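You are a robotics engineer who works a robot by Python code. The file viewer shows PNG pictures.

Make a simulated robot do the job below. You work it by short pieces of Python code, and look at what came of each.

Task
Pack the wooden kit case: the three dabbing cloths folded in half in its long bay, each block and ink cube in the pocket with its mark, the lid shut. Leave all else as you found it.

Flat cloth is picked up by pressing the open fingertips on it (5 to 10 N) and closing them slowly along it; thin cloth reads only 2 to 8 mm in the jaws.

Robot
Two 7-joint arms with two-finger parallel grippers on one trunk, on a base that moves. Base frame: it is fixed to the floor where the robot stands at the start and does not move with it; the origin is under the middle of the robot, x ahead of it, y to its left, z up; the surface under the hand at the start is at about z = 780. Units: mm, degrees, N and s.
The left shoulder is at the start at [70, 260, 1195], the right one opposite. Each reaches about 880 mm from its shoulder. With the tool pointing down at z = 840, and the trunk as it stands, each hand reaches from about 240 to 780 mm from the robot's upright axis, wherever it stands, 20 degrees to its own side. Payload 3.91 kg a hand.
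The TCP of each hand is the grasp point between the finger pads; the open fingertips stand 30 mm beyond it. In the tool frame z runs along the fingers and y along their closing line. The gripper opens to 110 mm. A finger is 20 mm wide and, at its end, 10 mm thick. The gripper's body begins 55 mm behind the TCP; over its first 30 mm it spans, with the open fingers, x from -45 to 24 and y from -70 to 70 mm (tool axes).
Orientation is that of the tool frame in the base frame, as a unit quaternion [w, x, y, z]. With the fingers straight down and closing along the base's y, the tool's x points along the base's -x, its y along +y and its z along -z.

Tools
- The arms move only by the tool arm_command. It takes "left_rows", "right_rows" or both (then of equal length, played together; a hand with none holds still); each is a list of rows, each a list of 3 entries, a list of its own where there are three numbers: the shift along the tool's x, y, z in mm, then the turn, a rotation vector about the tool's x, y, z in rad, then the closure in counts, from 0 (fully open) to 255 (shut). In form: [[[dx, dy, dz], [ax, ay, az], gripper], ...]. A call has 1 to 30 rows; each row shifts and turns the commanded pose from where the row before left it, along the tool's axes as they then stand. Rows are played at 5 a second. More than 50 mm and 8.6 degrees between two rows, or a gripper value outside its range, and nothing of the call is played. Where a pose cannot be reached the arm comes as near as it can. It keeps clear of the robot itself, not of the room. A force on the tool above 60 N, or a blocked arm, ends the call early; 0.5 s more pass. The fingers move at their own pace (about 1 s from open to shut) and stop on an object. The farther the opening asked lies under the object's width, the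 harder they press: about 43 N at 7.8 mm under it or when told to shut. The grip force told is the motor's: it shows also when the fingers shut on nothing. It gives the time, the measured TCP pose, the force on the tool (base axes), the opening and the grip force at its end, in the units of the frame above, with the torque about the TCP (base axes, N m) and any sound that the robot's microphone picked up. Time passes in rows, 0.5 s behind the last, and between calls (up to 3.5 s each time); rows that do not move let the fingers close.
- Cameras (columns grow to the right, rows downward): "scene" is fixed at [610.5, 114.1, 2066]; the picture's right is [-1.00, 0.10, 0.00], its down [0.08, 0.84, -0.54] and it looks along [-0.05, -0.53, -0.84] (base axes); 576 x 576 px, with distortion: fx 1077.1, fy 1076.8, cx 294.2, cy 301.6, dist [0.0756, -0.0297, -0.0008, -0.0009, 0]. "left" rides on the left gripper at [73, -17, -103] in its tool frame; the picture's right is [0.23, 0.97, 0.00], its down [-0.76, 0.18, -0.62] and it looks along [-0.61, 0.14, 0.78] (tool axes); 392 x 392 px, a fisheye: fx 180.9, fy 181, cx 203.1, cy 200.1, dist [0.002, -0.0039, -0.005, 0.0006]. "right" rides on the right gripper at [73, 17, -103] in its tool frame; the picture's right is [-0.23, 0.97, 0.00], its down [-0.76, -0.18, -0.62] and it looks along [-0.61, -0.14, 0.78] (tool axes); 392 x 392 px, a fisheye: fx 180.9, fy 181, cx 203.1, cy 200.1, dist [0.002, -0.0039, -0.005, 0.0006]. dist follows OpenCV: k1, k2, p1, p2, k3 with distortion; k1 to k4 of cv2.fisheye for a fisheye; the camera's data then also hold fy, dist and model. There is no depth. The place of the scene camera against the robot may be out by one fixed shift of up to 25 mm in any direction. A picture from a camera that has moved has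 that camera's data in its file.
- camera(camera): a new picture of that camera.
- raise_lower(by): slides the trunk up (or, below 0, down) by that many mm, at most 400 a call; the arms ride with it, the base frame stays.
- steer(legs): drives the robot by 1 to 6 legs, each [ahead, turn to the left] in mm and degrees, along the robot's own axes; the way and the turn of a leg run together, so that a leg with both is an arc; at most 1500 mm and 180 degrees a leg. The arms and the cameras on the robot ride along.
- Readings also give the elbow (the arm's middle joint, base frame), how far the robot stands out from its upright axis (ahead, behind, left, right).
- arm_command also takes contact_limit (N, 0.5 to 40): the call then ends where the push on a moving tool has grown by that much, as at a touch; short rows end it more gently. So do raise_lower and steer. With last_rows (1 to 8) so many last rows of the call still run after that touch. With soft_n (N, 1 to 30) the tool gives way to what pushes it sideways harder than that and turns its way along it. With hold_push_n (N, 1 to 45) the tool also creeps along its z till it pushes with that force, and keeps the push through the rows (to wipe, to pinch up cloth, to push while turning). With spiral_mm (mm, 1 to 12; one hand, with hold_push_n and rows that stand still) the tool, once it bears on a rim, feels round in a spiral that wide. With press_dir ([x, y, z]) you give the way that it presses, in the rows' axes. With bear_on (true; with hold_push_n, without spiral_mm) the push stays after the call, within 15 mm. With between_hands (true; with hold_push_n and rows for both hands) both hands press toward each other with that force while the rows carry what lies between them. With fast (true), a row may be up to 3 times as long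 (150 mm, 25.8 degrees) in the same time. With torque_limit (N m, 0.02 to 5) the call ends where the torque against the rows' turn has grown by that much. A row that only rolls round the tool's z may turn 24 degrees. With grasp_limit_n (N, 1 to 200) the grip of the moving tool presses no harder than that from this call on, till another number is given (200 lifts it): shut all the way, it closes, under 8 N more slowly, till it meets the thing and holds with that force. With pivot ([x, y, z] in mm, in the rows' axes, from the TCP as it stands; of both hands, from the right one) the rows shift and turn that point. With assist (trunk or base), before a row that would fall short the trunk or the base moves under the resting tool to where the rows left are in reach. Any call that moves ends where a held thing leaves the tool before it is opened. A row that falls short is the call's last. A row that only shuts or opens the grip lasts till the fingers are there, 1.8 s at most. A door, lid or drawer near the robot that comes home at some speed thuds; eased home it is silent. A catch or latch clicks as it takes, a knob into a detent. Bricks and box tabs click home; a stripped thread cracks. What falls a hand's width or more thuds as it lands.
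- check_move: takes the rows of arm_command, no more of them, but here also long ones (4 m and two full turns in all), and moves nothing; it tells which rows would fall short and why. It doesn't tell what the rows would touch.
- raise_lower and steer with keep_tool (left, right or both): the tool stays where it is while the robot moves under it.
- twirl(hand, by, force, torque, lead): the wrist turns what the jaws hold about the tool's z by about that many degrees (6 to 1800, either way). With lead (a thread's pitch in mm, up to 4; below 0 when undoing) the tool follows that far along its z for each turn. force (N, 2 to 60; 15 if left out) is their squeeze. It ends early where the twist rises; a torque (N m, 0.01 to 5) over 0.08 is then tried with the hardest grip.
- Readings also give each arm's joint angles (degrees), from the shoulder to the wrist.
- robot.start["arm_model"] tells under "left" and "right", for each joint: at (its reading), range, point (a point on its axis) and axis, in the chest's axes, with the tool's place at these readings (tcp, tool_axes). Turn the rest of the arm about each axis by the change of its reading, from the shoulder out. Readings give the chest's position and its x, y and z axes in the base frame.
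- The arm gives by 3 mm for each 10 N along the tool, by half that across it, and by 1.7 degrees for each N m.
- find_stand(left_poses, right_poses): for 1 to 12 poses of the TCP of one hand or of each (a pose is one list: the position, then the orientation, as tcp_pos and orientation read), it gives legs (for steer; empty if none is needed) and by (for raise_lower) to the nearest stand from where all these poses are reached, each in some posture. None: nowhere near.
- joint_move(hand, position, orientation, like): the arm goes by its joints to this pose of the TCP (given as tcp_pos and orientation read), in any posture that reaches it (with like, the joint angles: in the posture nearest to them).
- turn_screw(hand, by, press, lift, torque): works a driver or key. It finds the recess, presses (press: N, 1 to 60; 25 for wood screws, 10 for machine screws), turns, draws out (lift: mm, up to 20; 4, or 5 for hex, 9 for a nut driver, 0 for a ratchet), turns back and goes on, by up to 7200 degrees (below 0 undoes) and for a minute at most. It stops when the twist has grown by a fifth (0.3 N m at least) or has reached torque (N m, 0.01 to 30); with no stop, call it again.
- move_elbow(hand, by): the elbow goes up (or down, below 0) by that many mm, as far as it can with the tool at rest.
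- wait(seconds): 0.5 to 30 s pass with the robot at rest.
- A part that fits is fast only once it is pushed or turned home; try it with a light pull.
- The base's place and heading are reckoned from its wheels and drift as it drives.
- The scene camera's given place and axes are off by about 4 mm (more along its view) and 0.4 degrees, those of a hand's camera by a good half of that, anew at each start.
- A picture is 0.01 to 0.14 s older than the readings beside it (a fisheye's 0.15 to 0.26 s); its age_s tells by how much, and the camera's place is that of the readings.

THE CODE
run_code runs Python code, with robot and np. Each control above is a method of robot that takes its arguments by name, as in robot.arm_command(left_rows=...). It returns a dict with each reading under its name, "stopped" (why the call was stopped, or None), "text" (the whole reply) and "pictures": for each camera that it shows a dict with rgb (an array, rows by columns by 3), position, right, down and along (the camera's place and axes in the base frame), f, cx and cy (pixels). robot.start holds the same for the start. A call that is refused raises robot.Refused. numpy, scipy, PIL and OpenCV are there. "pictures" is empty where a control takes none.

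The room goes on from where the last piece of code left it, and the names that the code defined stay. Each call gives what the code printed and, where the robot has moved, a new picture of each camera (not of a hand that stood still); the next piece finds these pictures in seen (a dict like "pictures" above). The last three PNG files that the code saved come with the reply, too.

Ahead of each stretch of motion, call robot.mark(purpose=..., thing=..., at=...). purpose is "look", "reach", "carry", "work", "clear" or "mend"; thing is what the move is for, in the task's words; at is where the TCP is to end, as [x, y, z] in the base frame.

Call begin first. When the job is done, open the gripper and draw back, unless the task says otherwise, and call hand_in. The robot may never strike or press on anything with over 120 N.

Request:
begin()

```text
The code runs in /workdir/runs/start0.
time_s: 0.0
left_tcp_pos: [516.6, -11.7, 1172.4]
left_orientation: [0.0, 0.0, 1.0, 0.0]
left_wrist_force: [0.0, 0.0, 0.0]
left_wrist_torque: [0.0, 0.0, 0.0]
left_gripper_width: 109.9
left_grip_force: 0.1
left_joint angles: [144.9, -11.5, -138.3, 84.0, -30.0, 58.5, -165.5]
left_elbow: [300.0, 164.0, 1481.0]
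right_tcp_pos: [292.9, -438.6, 1121.1]
right_orientation: [0.0, -0.001, 1.0, 0.001]
right_wrist_force: [0.0, 0.0, 0.0]
right_wrist_torque: [0.0, 0.0, 0.0]
right_gripper_width: 109.9
right_grip_force: 0.2
right_joint angles: [6.2, 138.0, -2.3, 139.2, -52.9, 33.1, 146.7]
right_elbow: [70.0, -514.0, 1477.0]
trunk travel left (down, up): [-705.0, 235.0]
robot x, y, heading: [-0.6, -1.9, -0.2]
stands out: [570.0, 280.0, 330.0, 600.0]
chest position: [0.2, -0.2, 1194.5]
chest axes: [[1.0, 0.0, -0.0001], [0.0, 1.0, 0.0002], [0.0001, -0.0002, 1.0]]
at 0 s; pictures: scene, right, left
```

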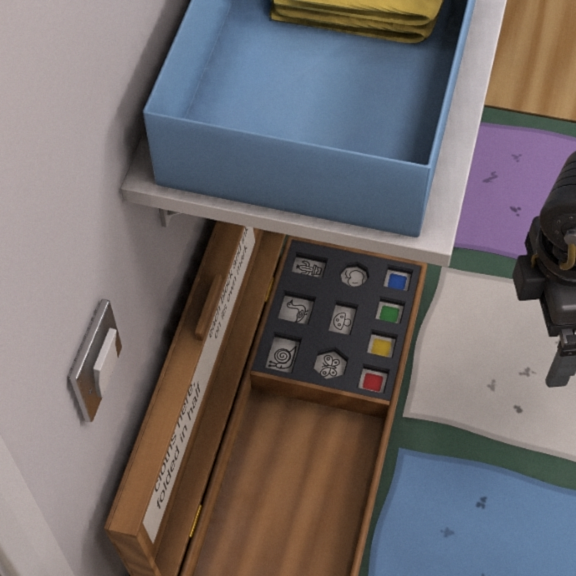

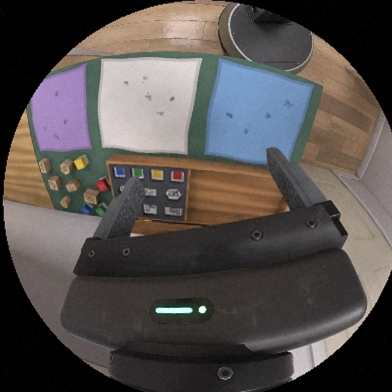

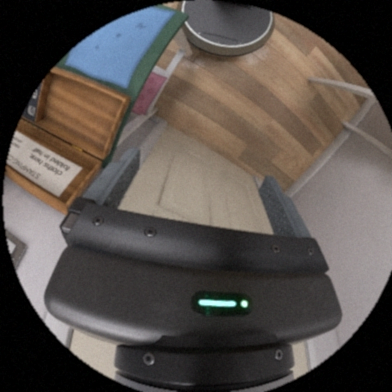

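```python
import json
from PIL import Image
s=robot.start
for k,v in s.items():
    if k!='pictures': print(k, v)
for c,p in s['pictures'].items():
    print(c,{k:v for k,v in p.items() if k!='rgb'}, p['rgb'].shape)
def up(p,name,scale=3,box=None):
    im=Image.fromarray(np.asarray(p['rgb'] if isinstance(p,dict) else p).astype(np.uint8))
    if box: im=im.crop(box)
    im=im.resize((int(im.width*scale),int(im.height*scale)),Image.LANCZOS); im.save(name)
up(s['pictures']['scene'],'a.png',2)
up(s['pictures']['right'],'b.png',3)
up(s['pictures']['left'],'c.png',3)
```

```text
stopped None
text time_s: 0.0
left_tcp_pos: [516.6, -11.7, 1172.4]
left_orientation: [0.0, 0.0, 1.0, 0.0]
left_wrist_force: [0.0, 0.0, 0.0]
left_wrist_torque: [0.0, 0.0, 0.0]
left_gripper_width: 109.9
left_grip_force: 0.1
left_joint angles: [144.9, -11.5, -138.3, 84.0, -30.0, 58.5, -165.5]
left_elbow: [300.0, 164.0, 1481.0]
right_tcp_pos: [292.9, -438.6, 1121.1]
right_orientation: [0.0, -0.001, 1.0, 0.001]
right_wrist_force: [0.0, 0.0, 0.0]
right_wrist_torque: [0.0, 0.0, 0.0]
right_gripper_width: 109.9
right_grip_force: 0.2
right_joint angles: [6.2, 138.0, -2.3, 139.2, -52.9, 33.1, 146.7]
right_elbow: [70.0, -514.0, 1477.0]
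trunk travel left (down, up): [-705.0, 235.0]
robot x, y, heading: [-0.6, -1.9, -0.2]
stands out: [570.0, 280.0, 330.0, 600.0]
chest position: [0.2, -0.2, 1194.5]
chest axes: [[1.0, 0.0, -0.0001], [0.0, 1.0, 0.0002], [0.0001, -0.0002, 1.0]]
time_s 0.0
left_tcp_pos [516.6, -11.7, 1172.4]
left_orientation [0.0, 0.0, 1.0, 0.0]
left_wrist_force [0.0, 0.0, 0.0]
left_wrist_torque [0.0, 0.0, 0.0]
left_gripper_width 109.9
left_grip_force 0.1
left_joint angles [144.9, -11.5, -138.3, 84.0, -30.0, 58.5, -165.5]
left_elbow [300.0, 164.0, 1481.0]
right_tcp_pos [292.9, -438.6, 1121.1]
right_orientation [0.0, -0.001, 1.0, 0.001]
right_wrist_force [0.0, 0.0, 0.0]
right_wrist_torque [0.0, 0.0, 0.0]
right_gripper_width 109.9
right_grip_force 0.2
right_joint angles [6.2, 138.0, -2.3, 139.2, -52.9, 33.1, 146.7]
right_elbow [70.0, -514.0, 1477.0]
trunk travel left (down, up) [-705.0, 235.0]
robot x, y, heading [-0.6, -1.9, -0.2]
stands out [570.0, 280.0, 330.0, 600.0]
chest position [0.2, -0.2, 1194.5]
chest axes [[1.0, 0.0, -0.0001], [0.0, 1.0, 0.0002], [0.0001, -0.0002, 1.0]]
arm_model {'left': {'at': [144.91, -11.52, -138.28, 84.04, -30.04, 58.55, -165.51], 'range': [[-66.0, 170.0], [-23.0, 147.0], [-147.0, 147.0], [2.0, 144.0], [-84.0, 84.0], [-115.0, 115.0], [-172.0, 172.0]], 'point': [[69.8, 188.0, 0.0], [69.8, 260.4, 0.0], [133.8, 237.8, 91.1], [299.5, 164.7, 286.8], [452.1, 5.3, 208.5], [516.2, -11.2, 168.1], [516.2, -11.2, 113.1]], 'axis': [[0.0, -1.0, 0.0002], [-0.8183, 0.0001, 0.5747], [-0.5632, 0.1995, -0.8019], [0.6302, 0.7314, -0.2606], [-0.5046, 0.1307, -0.8534], [0.2502, 0.9682, 0.0004], [-0.0007, -0.0002, 1.0]], 'slides': [False, False, False, False, False, False, False], 'tcp': [516.3, -11.2, -21.9], 'tool_axes': [[-1.0, -0.0001, -0.0007], [-0.0001, 1.0, 0.0002], [0.0007, 0.0002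, -1.0]]}, 'right': {'at': [6.23, 137.99, -2.27, 139.17, -52.88, 33.09, 146.7], 'range': [[-66.0, 170.0], [-23.0, 147.0], [-147.0, 147.0], [2.0, 144.0], [-84.0, 84.0], [-115.0, 115.0], [-172.0, 172.0]], 'point': [[69.8, -187.5, 0.1], [69.8, -259.9, 0.1], [60.7, -335.9, 84.0], [70.2, -514.0, 282.2], [257.3, -415.2, 181.9], [292.6, -438.4, 116.9], [292.6, -438.3, 61.9]], 'axis': [[0.0, -1.0, 0.0002], [-0.9941, 0.0, -0.1086], [-0.0807, -0.6691, 0.7388], [-0.0332, 0.7426, 0.6689], [0.701, -0.4598, 0.5452], [0.548, 0.8365, 0.0008], [-0.0003, 0.0012, -1.0]], 'slides': [False, False, False, False, False, False, False], 'tcp': [292.6, -438.1, -73.1], 'tool_axes': [[-1.0, -0.0011, 0.0003], [-0.0011, 1.0, 0.0012], [-0.0003, 0.0012, -1.0]]}}
scene {'position': array([ 610.5,  114.1, 2066. ]), 'right': array([-0.9952,  0.0979,  0.    ]), 'down': array([ 0.0827,  0.8407, -0.5351]), 'along': array([-0.0524, -0.5326, -0.8448]), 'f': 1077.1, 'cx': 294.2, 'cy': 301.6, 'fy': 1076.8, 'dist': array([ 0.0756, -0.0297, -0.0008, -0.0009,  0.    ]), 'model': 'radial', 'age_s': 0.082} (576, 576, 3)
right {'position': array([ 219.8, -421.9, 1223.5]), 'right': array([2.244e-01, 9.745e-01, 8.000e-04]), 'down': array([ 0.7634, -0.1763,  0.6213]), 'along': array([ 0.6057, -0.1388, -0.7836]), 'f': 180.9, 'cx': 203.1, 'cy': 200.1, 'fy': 181.0, 'dist': array([ 0.002 , -0.0039, -0.005 ,  0.0006]), 'model': 'fisheye', 'age_s': 0.228} (392, 392, 3)
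left {'position': array([ 444. ,  -29.1, 1275.6]), 'right': array([-2.292e-01,  9.734e-01,  5.000e-04]), 'down': array([0.7619, 0.179 , 0.6224]), 'along': array([ 0.6058,  0.143 , -0.7826]), 'f': 180.9, 'cx': 203.1, 'cy': 200.1, 'fy': 181.0, 'dist': array([ 0.002 , -0.0039, -0.005 ,  0.0006]), 'model': 'fisheye', 'age_s': 0.182} (392, 392, 3)
at 0 s; pictures: a.png, b.png, c.png
```

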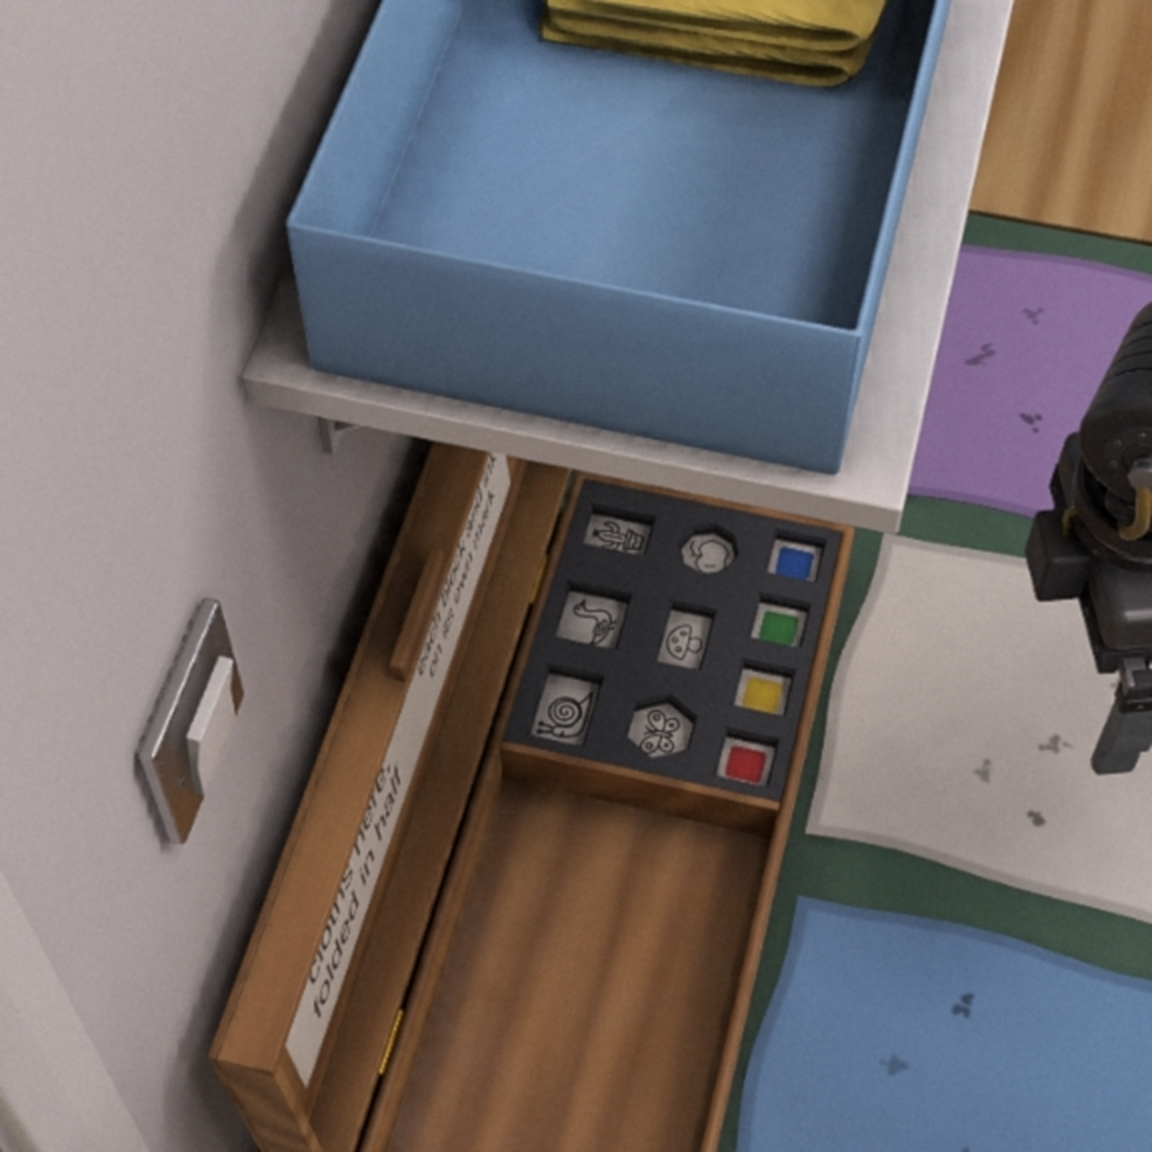

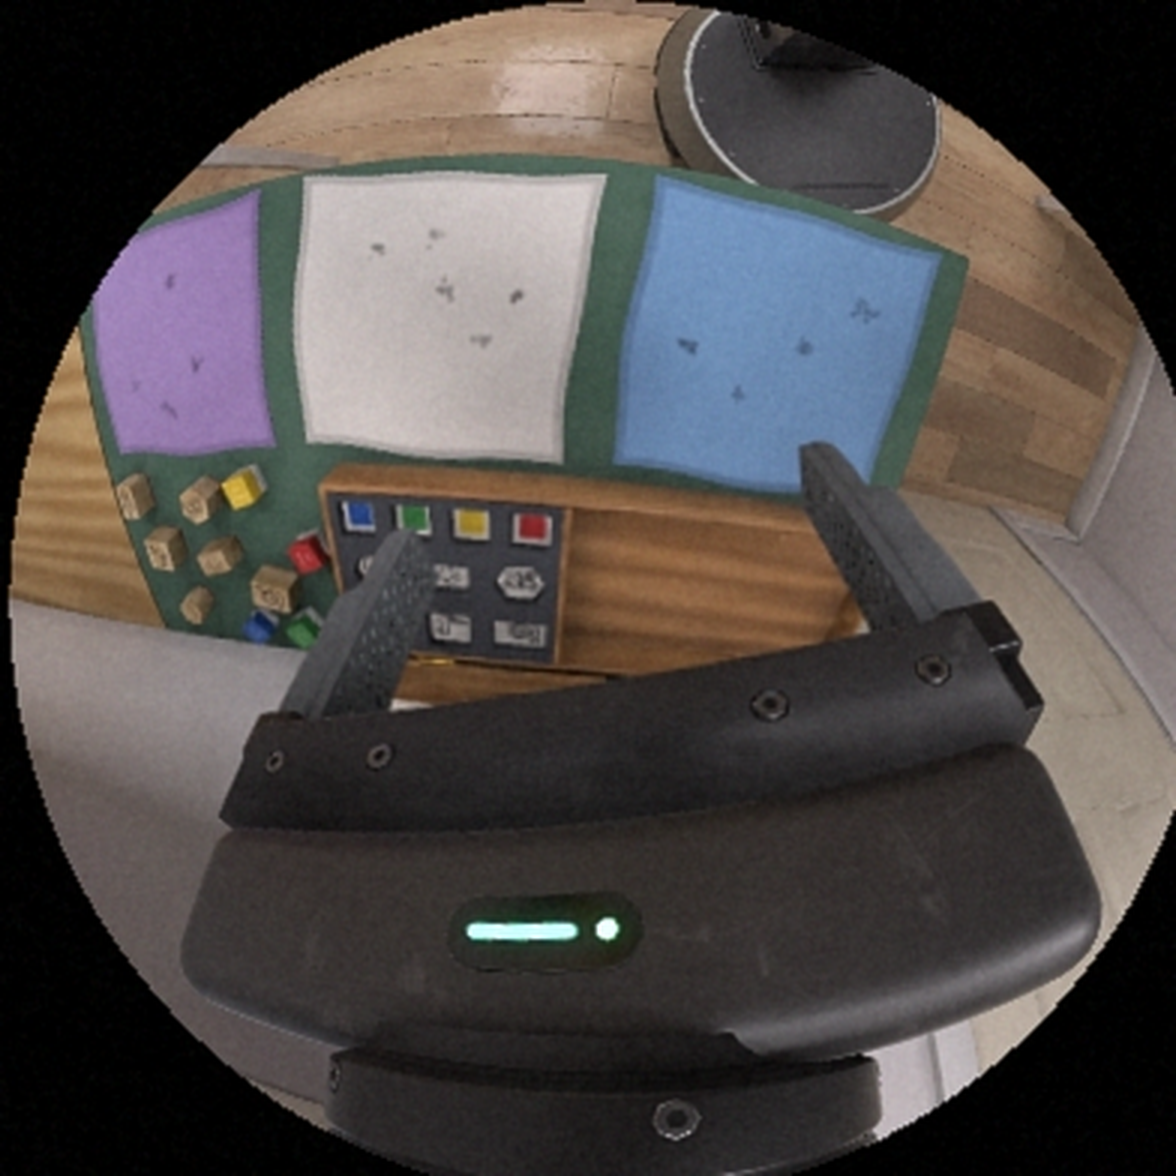

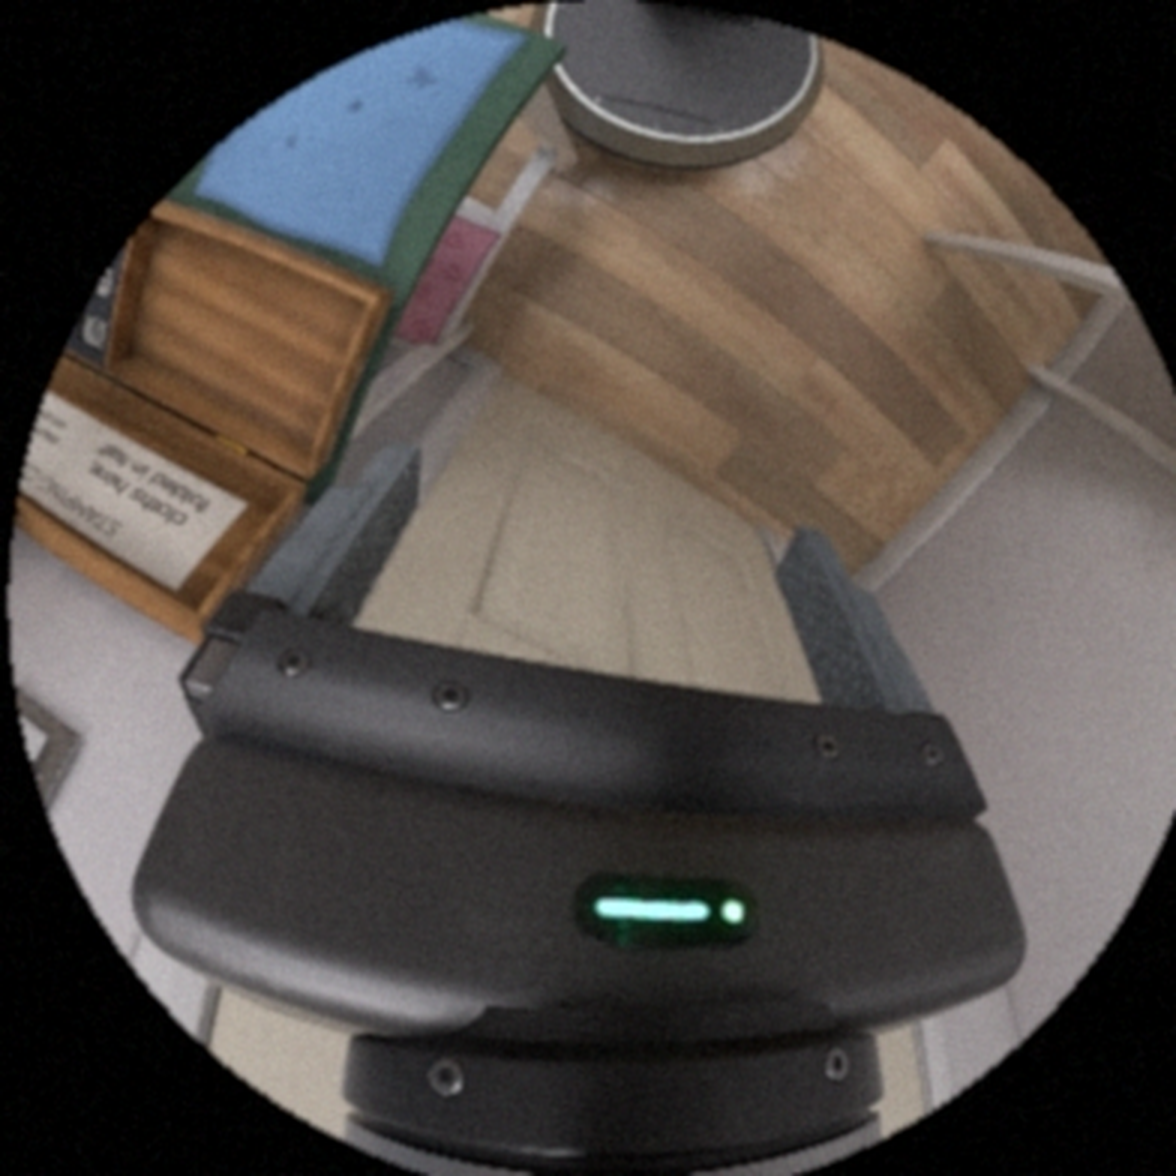

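```python
import cv2
from PIL import ImageDraw
from scipy.spatial.transform import Rotation as Rot
def camR(p): return np.array([p['right'],p['down'],p['along']],float)
def proj(p,P):
    P=np.atleast_2d(np.asarray(P,float)); q=(P-np.asarray(p['position']))@camR(p).T
    d=np.asarray(p['dist'])
    if p['model']=='fisheye':
        r=np.hypot(q[:,0],q[:,1])+1e-12; th=np.arctan2(r,q[:,2])
        td=th*(1+d[0]*th**2+d[1]*th**4+d[2]*th**6+d[3]*th**8)
        x=q[:,0]/r*td; y=q[:,1]/r*td
    else:
        a=q[:,0]/q[:,2]; b=q[:,1]/q[:,2]; r2=a*a+b*b
        k=1+d[0]*r2+d[1]*r2**2+d[4]*r2**3
        x=a*k+2*d[2]*a*b+d[3]*(r2+2*a*a); y=b*k+d[2]*(r2+2*b*b)+2*d[3]*a*b
    return np.stack([p['f']*x+p['cx'],p['fy']*y+p['cy']],1)
def ray(p,u,v):
    d=np.asarray(p['dist'],float)
    x=(u-p['cx'])/p['f']; y=(v-p['cy'])/p['fy']
    if p['model']=='fisheye':
        td=np.hypot(x,y)+1e-12; th=td
        for i in range(30): th=td/(1+d[0]*th**2+d[1]*th**4+d[2]*th**6+d[3]*th**8)
        q=np.array([x/td*np.sin(th),y/td*np.sin(th),np.cos(th)])
    else:
        a,b=cv2.undistortPoints(np.array([[[x,y]]],float),np.eye(3),d)[0,0]
        q=np.array([a,b,1.]); q/=np.linalg.norm(q)
    return camR(p).T@q
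def hit(p,u,v,z):
    r=ray(p,u,v); c=np.asarray(p['position']); return c+r*(z-c[2])/r[2]
def tri(obs):
    A=np.zeros((3,3)); b=np.zeros(3)
    for p,u,v in obs:
        r=ray(p,u,v); M=np.eye(3)-np.outer(r,r); A+=M; b+=M@np.asarray(p['position'])
    X=np.linalg.solve(A,b)
    res=[np.linalg.norm(np.cross(X-np.asarray(p['position']),ray(p,u,v))) for p,u,v in obs]
    return X,res
def top(p,z,xr,yr,res=1.0,name=None,grid=50,lab=True):
    # picture up = +x, picture right = -y
    xs=np.arange(xr[1],xr[0],-res); ys=np.arange(yr[1],yr[0],-res)
    Y,X=np.meshgrid(ys,xs)
    uv=proj(p,np.stack([X.ravel(),Y.ravel(),np.full(X.size,z)],1)).astype(np.float32)
    im=cv2.remap(np.asarray(p['rgb']).astype(np.uint8),uv[:,0].reshape(X.shape),uv[:,1].reshape(X.shape),cv2.INTER_CUBIC)
    raw=im.copy()
    if name:
        I=Image.fromarray(im); D=ImageDraw.Draw(I,'RGBA')
        if grid:
            for x in np.arange(np.ceil(xr[0]/grid)*grid,xr[1],grid):
                r=(xr[1]-x)/res; D.line([(0,r),(I.width,r)],fill=(255,255,0,70)); D.text((2,r),str(int(x)),fill=(255,255,0,255))
            for y in np.arange(np.ceil(yr[0]/grid)*grid,yr[1],grid):
                c=(yr[1]-y)/res; D.line([(c,0),(c,I.height)],fill=(255,255,0,70)); D.text((c+2,2),str(int(y)),fill=(255,255,0,255))
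        I.save(name)
    return raw
P0=s['pictures']
top(P0['right'],780,(0,800),(-1200,0),1.0,'a.png')
top(P0['scene'],780,(0,800),(-1200,0),1.0,'b.png')
top(P0['left'],780,(0,800),(-1200,0),1.0,'c.png')
```

```text
at 0 s; pictures: a.png, b.png, c.png
```

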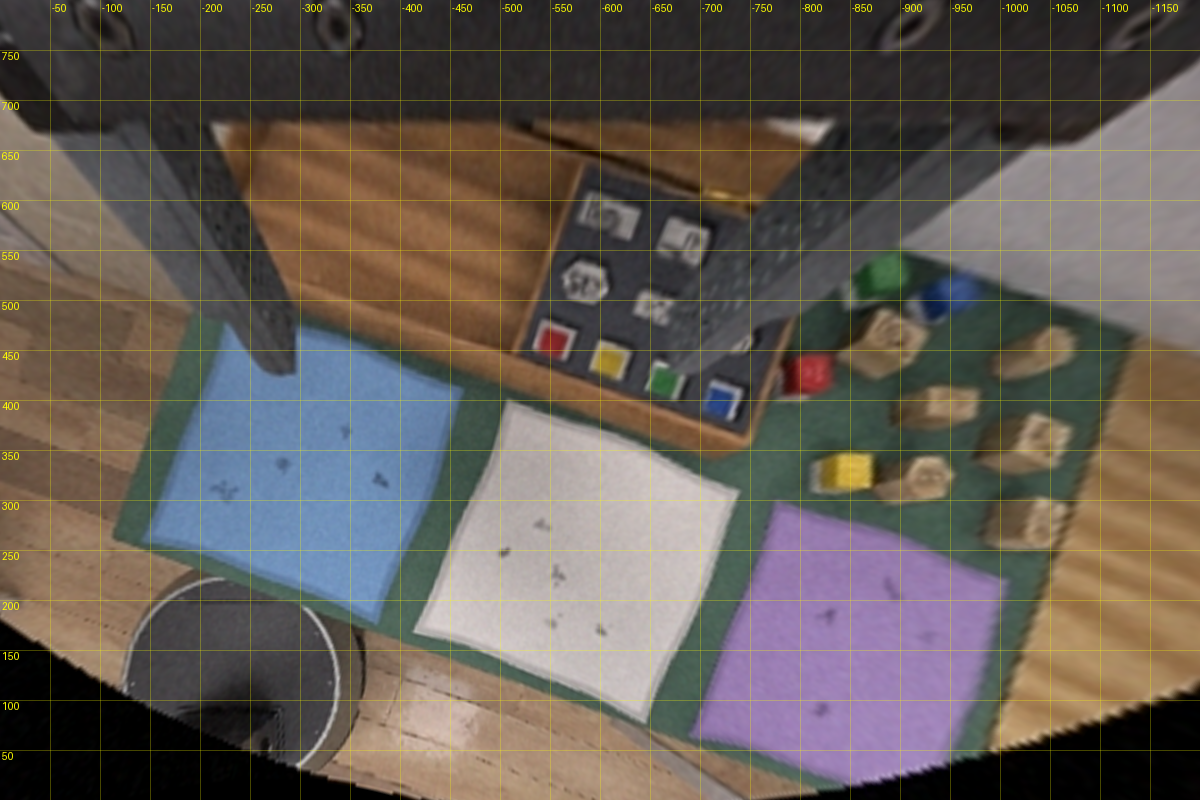

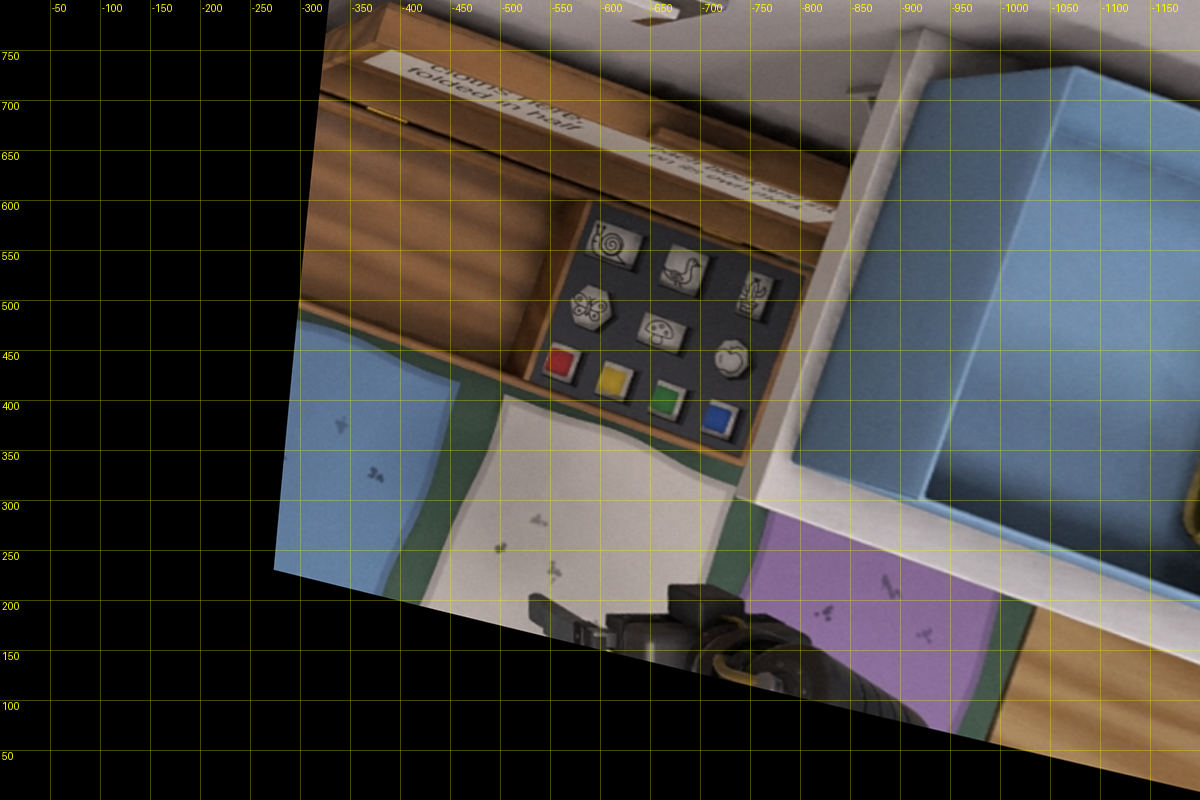

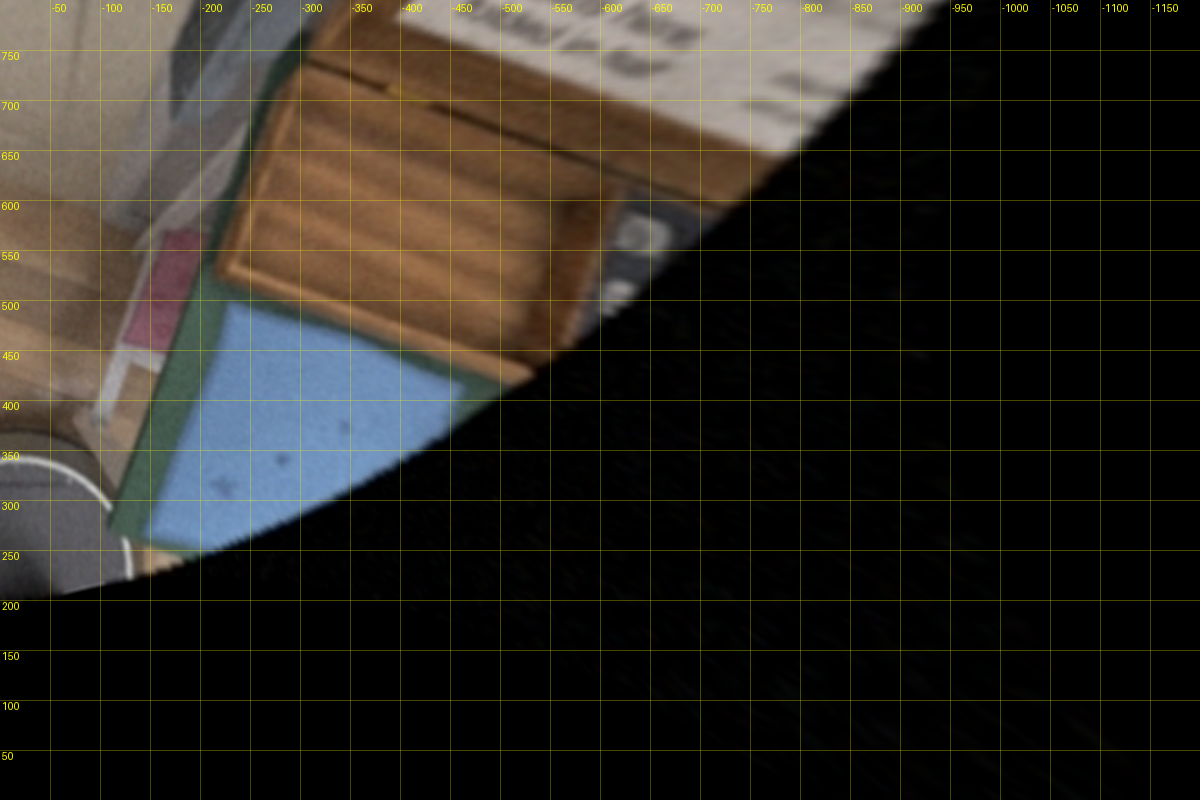

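```python
TH=np.radians(-19.5)
def Rz(a): return np.array([[np.cos(a),-np.sin(a),0],[np.sin(a),np.cos(a),0],[0,0,1]])
RT=Rz(TH)
def T2B(p): return np.asarray(p,float)@RT.T
def B2T(p): return np.asarray(p,float)@RT
def camT(p):
    q=dict(p)
    for k in ['position','right','down','along']: q[k]=B2T(p[k])
    return q
C0={k:camT(v) for k,v in P0.items()}
top(C0['right'],780,(200,900),(-1100,50),1.0,'a.png')
a=top(C0['right'],0,(-900,1000),(-1600,1200),4.0,'b.png',grid=200)
a=top(C0['left'],0,(-900,1000),(-1600,1200),4.0,'c.png',grid=200)
def hitu(p,u,v,U):
    r=ray(p,u,v); c=np.asarray(p['position']); return c+r*(U-c[0])/r[0]
for U in (820,840,860):
    print('shelf back corner',hitu(C0['scene'],122,189,U))
for z in (1200,1250,1300,1350):
    print(z,hit(C0['scene'],122,189,z),hit(C0['scene'],451,255,z),hit(C0['scene'],507,0,z))
# case features
print(tri([(C0['scene'],390,402),(C0['right'],568/3,508/3)]))
print(tri([(C0['scene'],251,373),(C0['right'],556/3,661/3)]))
print(tri([(C0['scene'],425,265),(C0['right'],322/3,487/3)]))
print('red',tri([(C0['scene'],372.5,382),(C0['right'],532/3,526/3)]))
print('cloth',tri([(C0['scene'],403,416),(C0['right'],563/3,462/3)]),tri([(C0['scene'],399,449),(C0['right'],614/3,461/3)]))
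print('lid corner',tri([(C0['scene'],107,529),(C0['left'],205/3,643/3)]))
```

```text
shelf back corner [ 820.         -215.20049017 1332.97099586]
shelf back corner [ 840.         -252.46419538 1281.09436959]
shelf back corner [ 860.         -289.72790059 1229.21774331]
1200 [ 871.26431898 -310.7154137  1200.        ] [ 533.19660324 -310.30599756 1200.        ] [ 530.39263807 -676.61149684 1200.        ]
1250 [ 851.98781487 -274.79971535 1250.        ] [ 533.43902036 -274.41393756 1250.        ] [ 530.79694693 -619.57015859 1250.        ]
1300 [ 832.71131075 -238.884017   1300.        ] [ 533.68143747 -238.52187756 1300.        ] [ 531.2012558  -562.52882033 1300.        ]
1350 [ 813.43480663 -202.96831865 1350.        ] [ 533.92385459 -202.62981755 1350.        ] [ 531.60556467 -505.48748208 1350.        ]
(array([ 569.73670923, -333.89751128,  822.32723195]), [np.float64(0.3716943250312561), np.float64(0.38557539694413834)])
(array([ 755.72905612, -334.43963074,  817.23514774]), [np.float64(0.4427971861838983), np.float64(0.45157422681133874)])
(array([ 564.28225806, -557.15971272,  821.76726262]), [np.float64(0.8569798026915272), np.float64(0.8687778970227104)])
red (array([ 598.40983654, -364.67220759,  808.70191087]), [np.float64(0.31531761575931083), np.float64(0.33284999859601067)])
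cloth (array([ 550.17506464, -343.22351243,  772.80106975]), [np.float64(0.4752967729982949), np.float64(0.486937453866747)]) (array([ 546.38746471, -297.35385724,  767.97300358]), [np.float64(0.39558020897185253), np.float64(0.40706864859378156)])
lid corner (array([ 814.93759107,  -22.32570777, 1019.01771692]), [np.float64(0.7889084796317694), np.float64(0.7927592461578017)])
at 0 s; pictures: a.png, b.png, c.png
```

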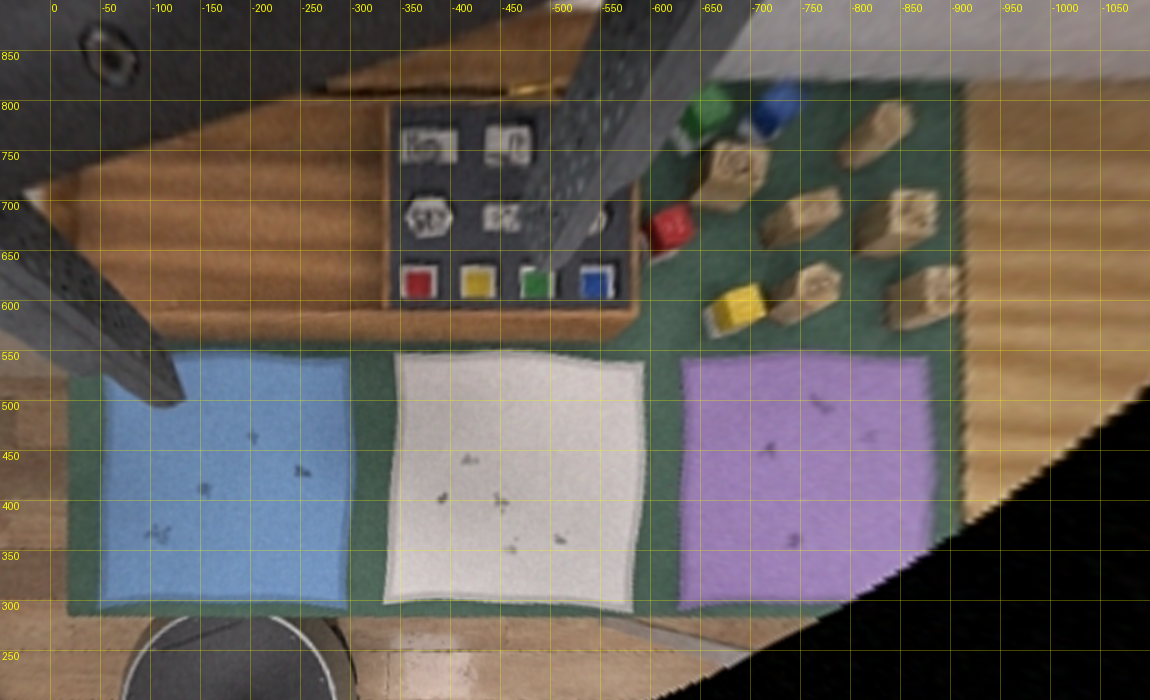

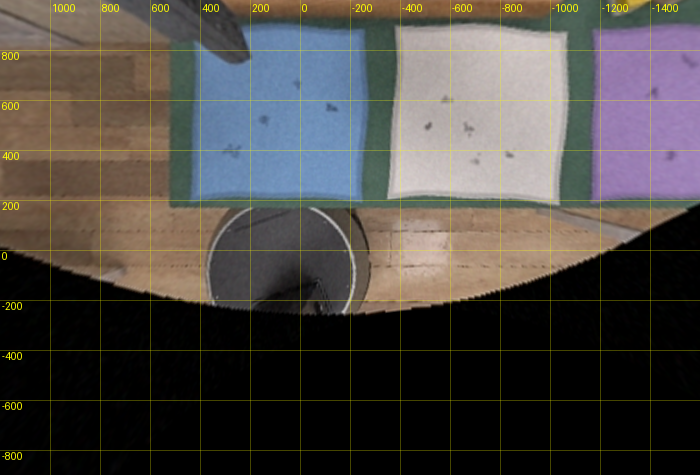

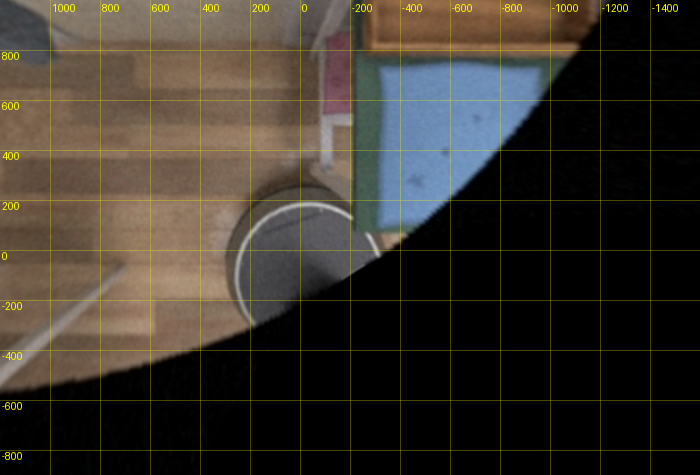

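```python
def avg(cam,n=6):
    ps=[robot.camera(camera=cam)['pictures'][cam] for i in range(n)]
    q=dict(ps[-1]); q['rgb']=np.mean([np.asarray(p['rgb'],float) for p in ps],0).round().astype(np.uint8); return q
A0={c:avg(c,5) for c in ['right','left','scene']}
up(A0['right'],'a.png',7,(30,10,190,110))
up(A0['left'],'b.png',5,(200,10,392,200))
up(A0['right'],'c.png',9,(25,135,145,230))
```

```text
at 0 s; pictures: a.png, b.png, c.png
```

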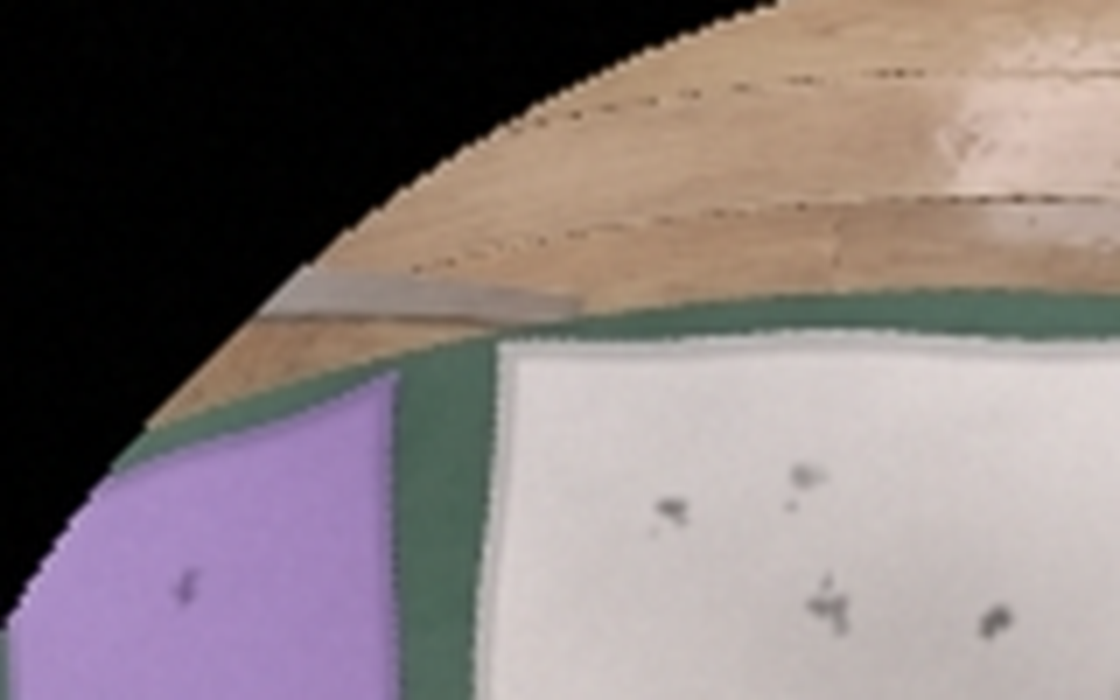

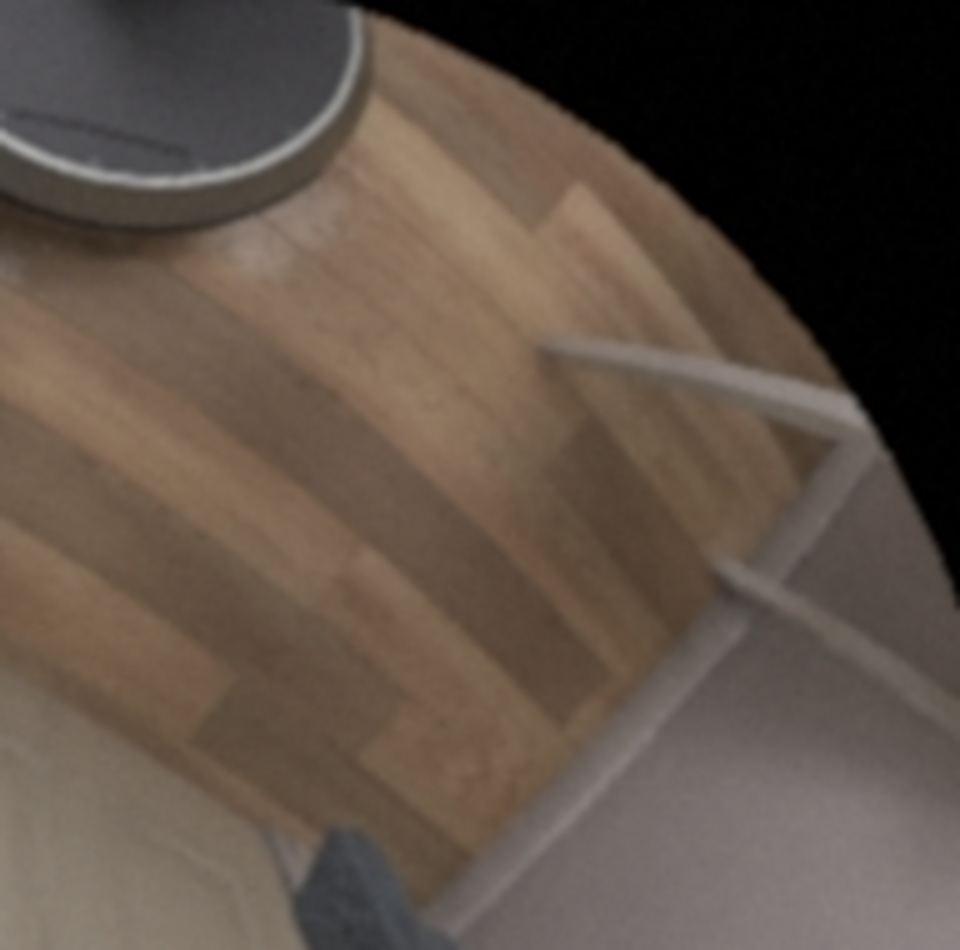

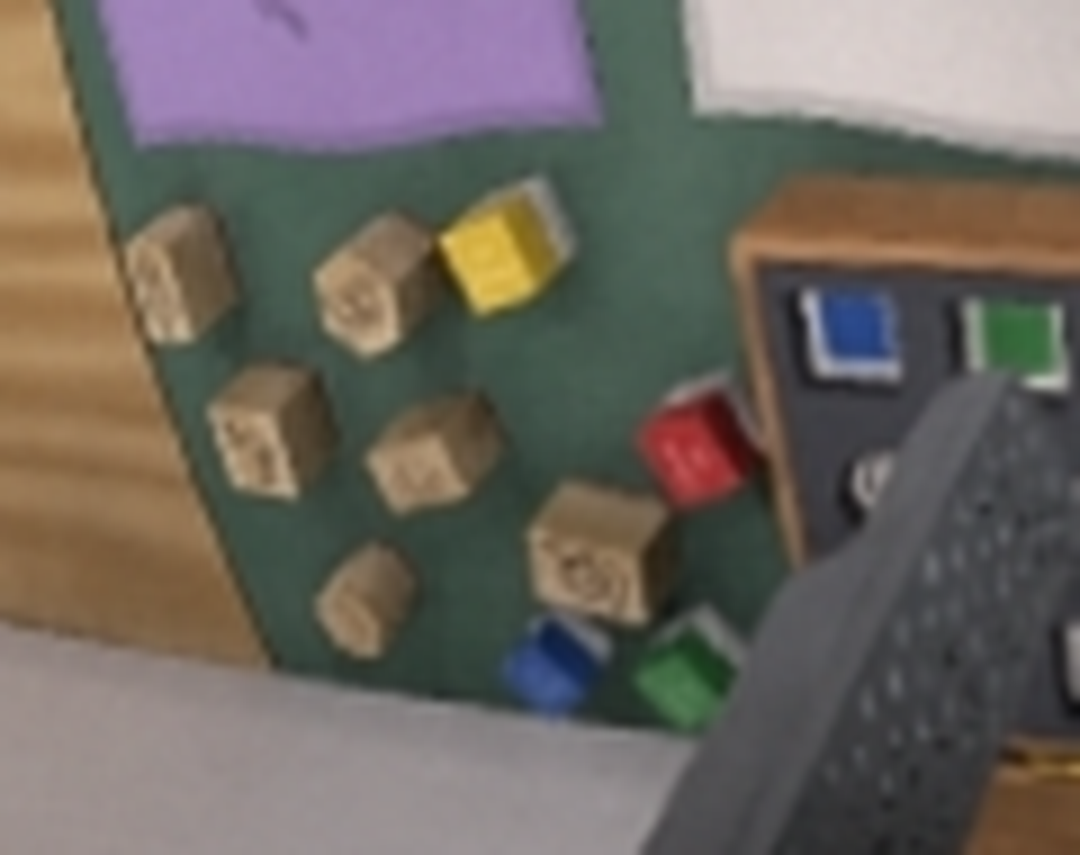

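```python
from scipy.optimize import least_squares
AM=s['arm_model']
def rotm(a,t):
    a=np.asarray(a,float); a=a/np.linalg.norm(a); K=np.array([[0,-a[2],a[1]],[a[2],0,-a[0]],[-a[1],a[0],0]])
    return np.eye(3)+np.sin(t)*K+(1-np.cos(t))*K@K
def fk(h,q):
    m=AM[h]; R=np.eye(3); t=np.zeros(3); pts=[]; axs=[]
    for i in range(7):
        p=np.array(m['point'][i]); pts.append(R@p+t); axs.append(R@np.array(m['axis'][i]))
        Ri=rotm(m['axis'][i],np.radians(q[i]-m['at'][i])); ti=p-Ri@p
        t=R@ti+t; R=R@Ri
    return R@np.array(m['tcp'])+t, R@np.array(m['tool_axes']).T, np.array(pts), np.array(axs)
def ik(h,p,R,q0,it=80,w=0.03):
    rg=np.array(AM[h]['range']); mid=rg.mean(1); half=(rg[:,1]-rg[:,0])/2
    q=np.array(q0,float)
    for k in range(it):
        pp,RR,pts,ax=fk(h,q)
        e=np.r_[(p-pp)/300,Rot.from_matrix(R@RR.T).as_rotvec()]
        J=np.vstack([np.cross(ax,pp-pts).T/300,ax.T])
        Jp=J.T@np.linalg.inv(J@J.T+1e-3*np.eye(6))
        g=-((q-mid)/half)**3*(w*3 if k<it-15 else 0)
        dq=Jp@e+(np.eye(7)-Jp@J)@g
        n=np.abs(dq).max(); dq*=min(1,0.3/(n+1e-9))
        q=np.clip(q+np.degrees(dq),rg[:,0]+1,rg[:,1]-1)
    pp,RR,pts,ax=fk(h,q)
    err=np.linalg.norm(p-pp)+100*np.linalg.norm(Rot.from_matrix(R@RR.T).as_rotvec())
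    return q,err,np.minimum(q-rg[:,0],rg[:,1]-q).min(),pts
R0=np.array([[-1,0,0],[0,1,0],[0,0,-1.]])
def ori(yaw,tilt=0,tdir=0):
    # table frame; yaw about z from the standard pose; fingers lean by tilt toward direction tdir
    ax=np.array([np.sin(np.radians(tdir)),-np.cos(np.radians(tdir)),0])
    return rotm(ax,np.radians(tilt))@Rz(np.radians(yaw))@R0
print(ori(0,30)[:,2])
def test(h,stand,cz,p,R,seeds=None):
    Rb=Rz(np.radians(stand[2])); o=np.array([stand[0],stand[1],cz])
    best=None
    for q0 in seeds or ([30,70,-40,100,-20,40,60],[70,40,-70,80,0,60,100],[30,70,-40,100,-20,40,-60]):
        q,e,m,pts=ik(h,Rb.T@(np.array(p,float)-o),Rb.T@R,q0,it=60)
        sc=e*5-m
        if best is None or sc<best[0]: best=(sc,q,e,m,pts@Rb.T+o)
    return best[1:]
np.set_printoptions(precision=1,suppress=True,linewidth=160)
tasks=[]
for n,v in (('blue',-170),('white',-457),('purple',-753)):
    tasks+= [(n,'left',(420,v+80,810),ori(-90)),(n,'right',(420,v-80,810),ori(90))]
tasks+=[('bayhi','left',(700,-105,930),ori(-90,25)),('bayhi','right',(700,-265,930),ori(90,25)),('bay','left',(620,-105,815),ori(-90,25)),('bay','right',(620,-265,815),ori(90,25))]
tasks+=[('blk','right',(770,-650,815),ori(30,20,30)),('blk','right',(750,-800,825),ori(30,15,30)),('blk','right',(600,-860,825),ori(90)),('poc','right',(730,-370,850),ori(0,15)),('poc','right',(600,-365,850),ori(90))]
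for st,cz in (((80,-430,0),1080),((80,-430,0),1160)):
    print(st,cz)
    for n,h,p,R in tasks:
        q,e,m,pts=test(h,st,cz,p,R); print(n,h,p,'err %.1f margin %.0f'%(e,m),q,'elbow',pts[3])
```

```text
[ 0.5        0.        -0.8660254]
(80, -430, 0) 1080
blue left (420, -90, 810) err 4.2 margin 1 [ 105.5   57.2 -113.1  143.   -77.4   -2.9   84.4] elbow [ 373.7  133.  1129.6]
blue right (420, -250, 810) err 71.3 margin 1 [ 99.2 -22.  -99.9  84.8 -76.3   9.3 114.1] elbow [ 485.7 -519.8 1129. ]
white left (420, -377, 810) err 0.0 margin 14 [ 105.4    1.9 -109.   130.2  -66.2    0.4  125.8] elbow [ 518.  -186.  1171.2]
white right (420, -537, 810) err 0.0 margin 7 [ 106.5    9.8 -112.2  136.8  -65.    -2.2  123.3] elbow [ 515.2 -726.2 1176.5]
purple left (420, -673, 810) err 171.3 margin 1 [ 97.6 -22.  -99.1  70.1 -79.   10.4 108. ] elbow [ 486.9 -339.7 1120.4]
purple right (420, -833, 810) err 0.3 margin 1 [ 102.8   69.9 -107.6  138.3  -83.    -1.2   67.6] elbow [  305.8 -1035.1  1106.2]
bayhi left (700, -105, 930) err 0.0 margin 12 [ 111.7   43.  -106.5   98.9  -71.8   -5.3   55.4] elbow [ 429.2   66.7 1181.4]
bayhi right (700, -265, 930) err 127.3 margin 1 [ 109.4  -22.  -114.4   38.4  -72.6   13.5   73.6] elbow [ 474.9 -522.  1181.3]
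bay left (620, -105, 815) err 0.0 margin 15 [  96.5   50.7 -103.8  116.9  -69.5  -22.9   63.5] elbow [ 411.8  104.3 1102.4]
bay right (620, -265, 815) err 53.0 margin 1 [ 91.4 -22.  -96.9  58.  -81.7 -19.8  84. ] elbow [ 489.1 -519.6 1085. ]
blk right (770, -650, 815) err 0.0 margin 17 [ 90.   26.7 -93.2  69.2 -67.4  -3.2 102.1] elbow [ 501.7 -832.5 1078.3]
blk right (750, -800, 825) err 0.0 margin 14 [ 94.4  38.5 -99.7  65.2 -70.1   6.7  88.4] elbow [ 464.6 -901.3 1099.2]
blk right (600, -860, 825) err 0.0 margin 7 [ 106.2   52.2 -115.2   94.9  -76.9    8.8   41.5] elbow [ 397.2 -971.9 1138.6]
poc right (730, -370, 850) err 0.0 margin 2 [ 93.1 -19.6 -89.3  29.5 -82.5  -9.6 138.4] elbow [ 495.3 -533.7 1099.2]
poc right (600, -365, 850) err 0.0 margin 11 [ 105.5  -12.5 -109.7   72.9  -72.2   21.2   86.1] elbow [ 502.5 -579.7 1167.4]
(80, -430, 0) 1160
blue left (420, -90, 810) err 0.0 margin 8 [  88.8   56.6 -111.9  136.2  -74.2  -16.8   77.4] elbow [ 382.1  130.3 1143.7]
blue right (420, -250, 810) err 78.5 margin 1 [  82.6  -22.  -100.6   77.3  -81.7   -4.8  106.6] elbow [ 485.7 -519.9 1110.5]
white left (420, -377, 810) err 0.0 margin 16 [  93.1    1.  -114.2  124.1  -68.   -10.7  120.4] elbow [ 528.8 -191.4 1167.5]
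white right (420, -537, 810) err 0.0 margin 14 [  92.7    9.5 -115.5  130.3  -68.7  -13.8  117.6] elbow [ 527.9 -724.5 1164.6]
purple left (420, -673, 810) err 185.0 margin 1 [ 80.  -22.  -98.7  61.7 -83.   -5.9  99.8] elbow [ 483.2 -339.7 1096.4]
purple right (420, -833, 810) err 0.0 margin 8 [  84.9   68.7 -105.3  131.2  -75.9  -14.4   61. ] elbow [  313.9 -1031.5  1137.5]
bayhi left (700, -105, 930) err 0.0 margin 16 [  99.9   44.2 -103.3   98.7  -67.8  -14.2   52.9] elbow [ 439.    72.7 1203.2]
bayhi right (700, -265, 930) err 114.0 margin 1 [ 85.5 -22.  -63.8  25.  -79.  -46.8  44.1] elbow [ 490.3 -522.4 1147.2]
bay left (620, -105, 815) err 0.0 margin 21 [ 81.5  50.7 -98.8 111.2 -63.  -31.7  54.5] elbow [ 409.6  103.8 1116.2]
bay right (620, -265, 815) err 37.0 margin 1 [ 44.9 -22.  -41.8  61.7 -52.9 -94.6  10.1] elbow [ 408.6 -529.   933.6]
blk right (770, -650, 815) err 0.0 margin 21 [ 79.5  25.5 -88.2  63.7 -63.2  -9.4  94.6] elbow [ 498.9 -824.9 1096.5]
blk right (750, -800, 825) err 0.0 margin 19 [ 83.7  37.4 -94.5  60.6 -65.4   1.5  83.5] elbow [ 467.  -895.1 1122.8]
blk right (600, -860, 825) err 0.0 margin 12 [  93.2   52.  -110.7   90.8  -71.8    1.7   38.7] elbow [ 405.8 -970.2 1163.8]
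poc right (730, -370, 850) err 0.0 margin 4 [ 76.6 -18.6 -54.4  24.2 -76.5 -49.9 117.4] elbow [ 495.1 -545.6 1096.3]
poc right (600, -365, 850) err 0.0 margin 10 [  94.   -12.8 -108.4   68.1  -73.4   10.7   81.9] elbow [ 512.  -577.1 1175.5]
at 0 s; pictures: none, as the robot has not moved
```

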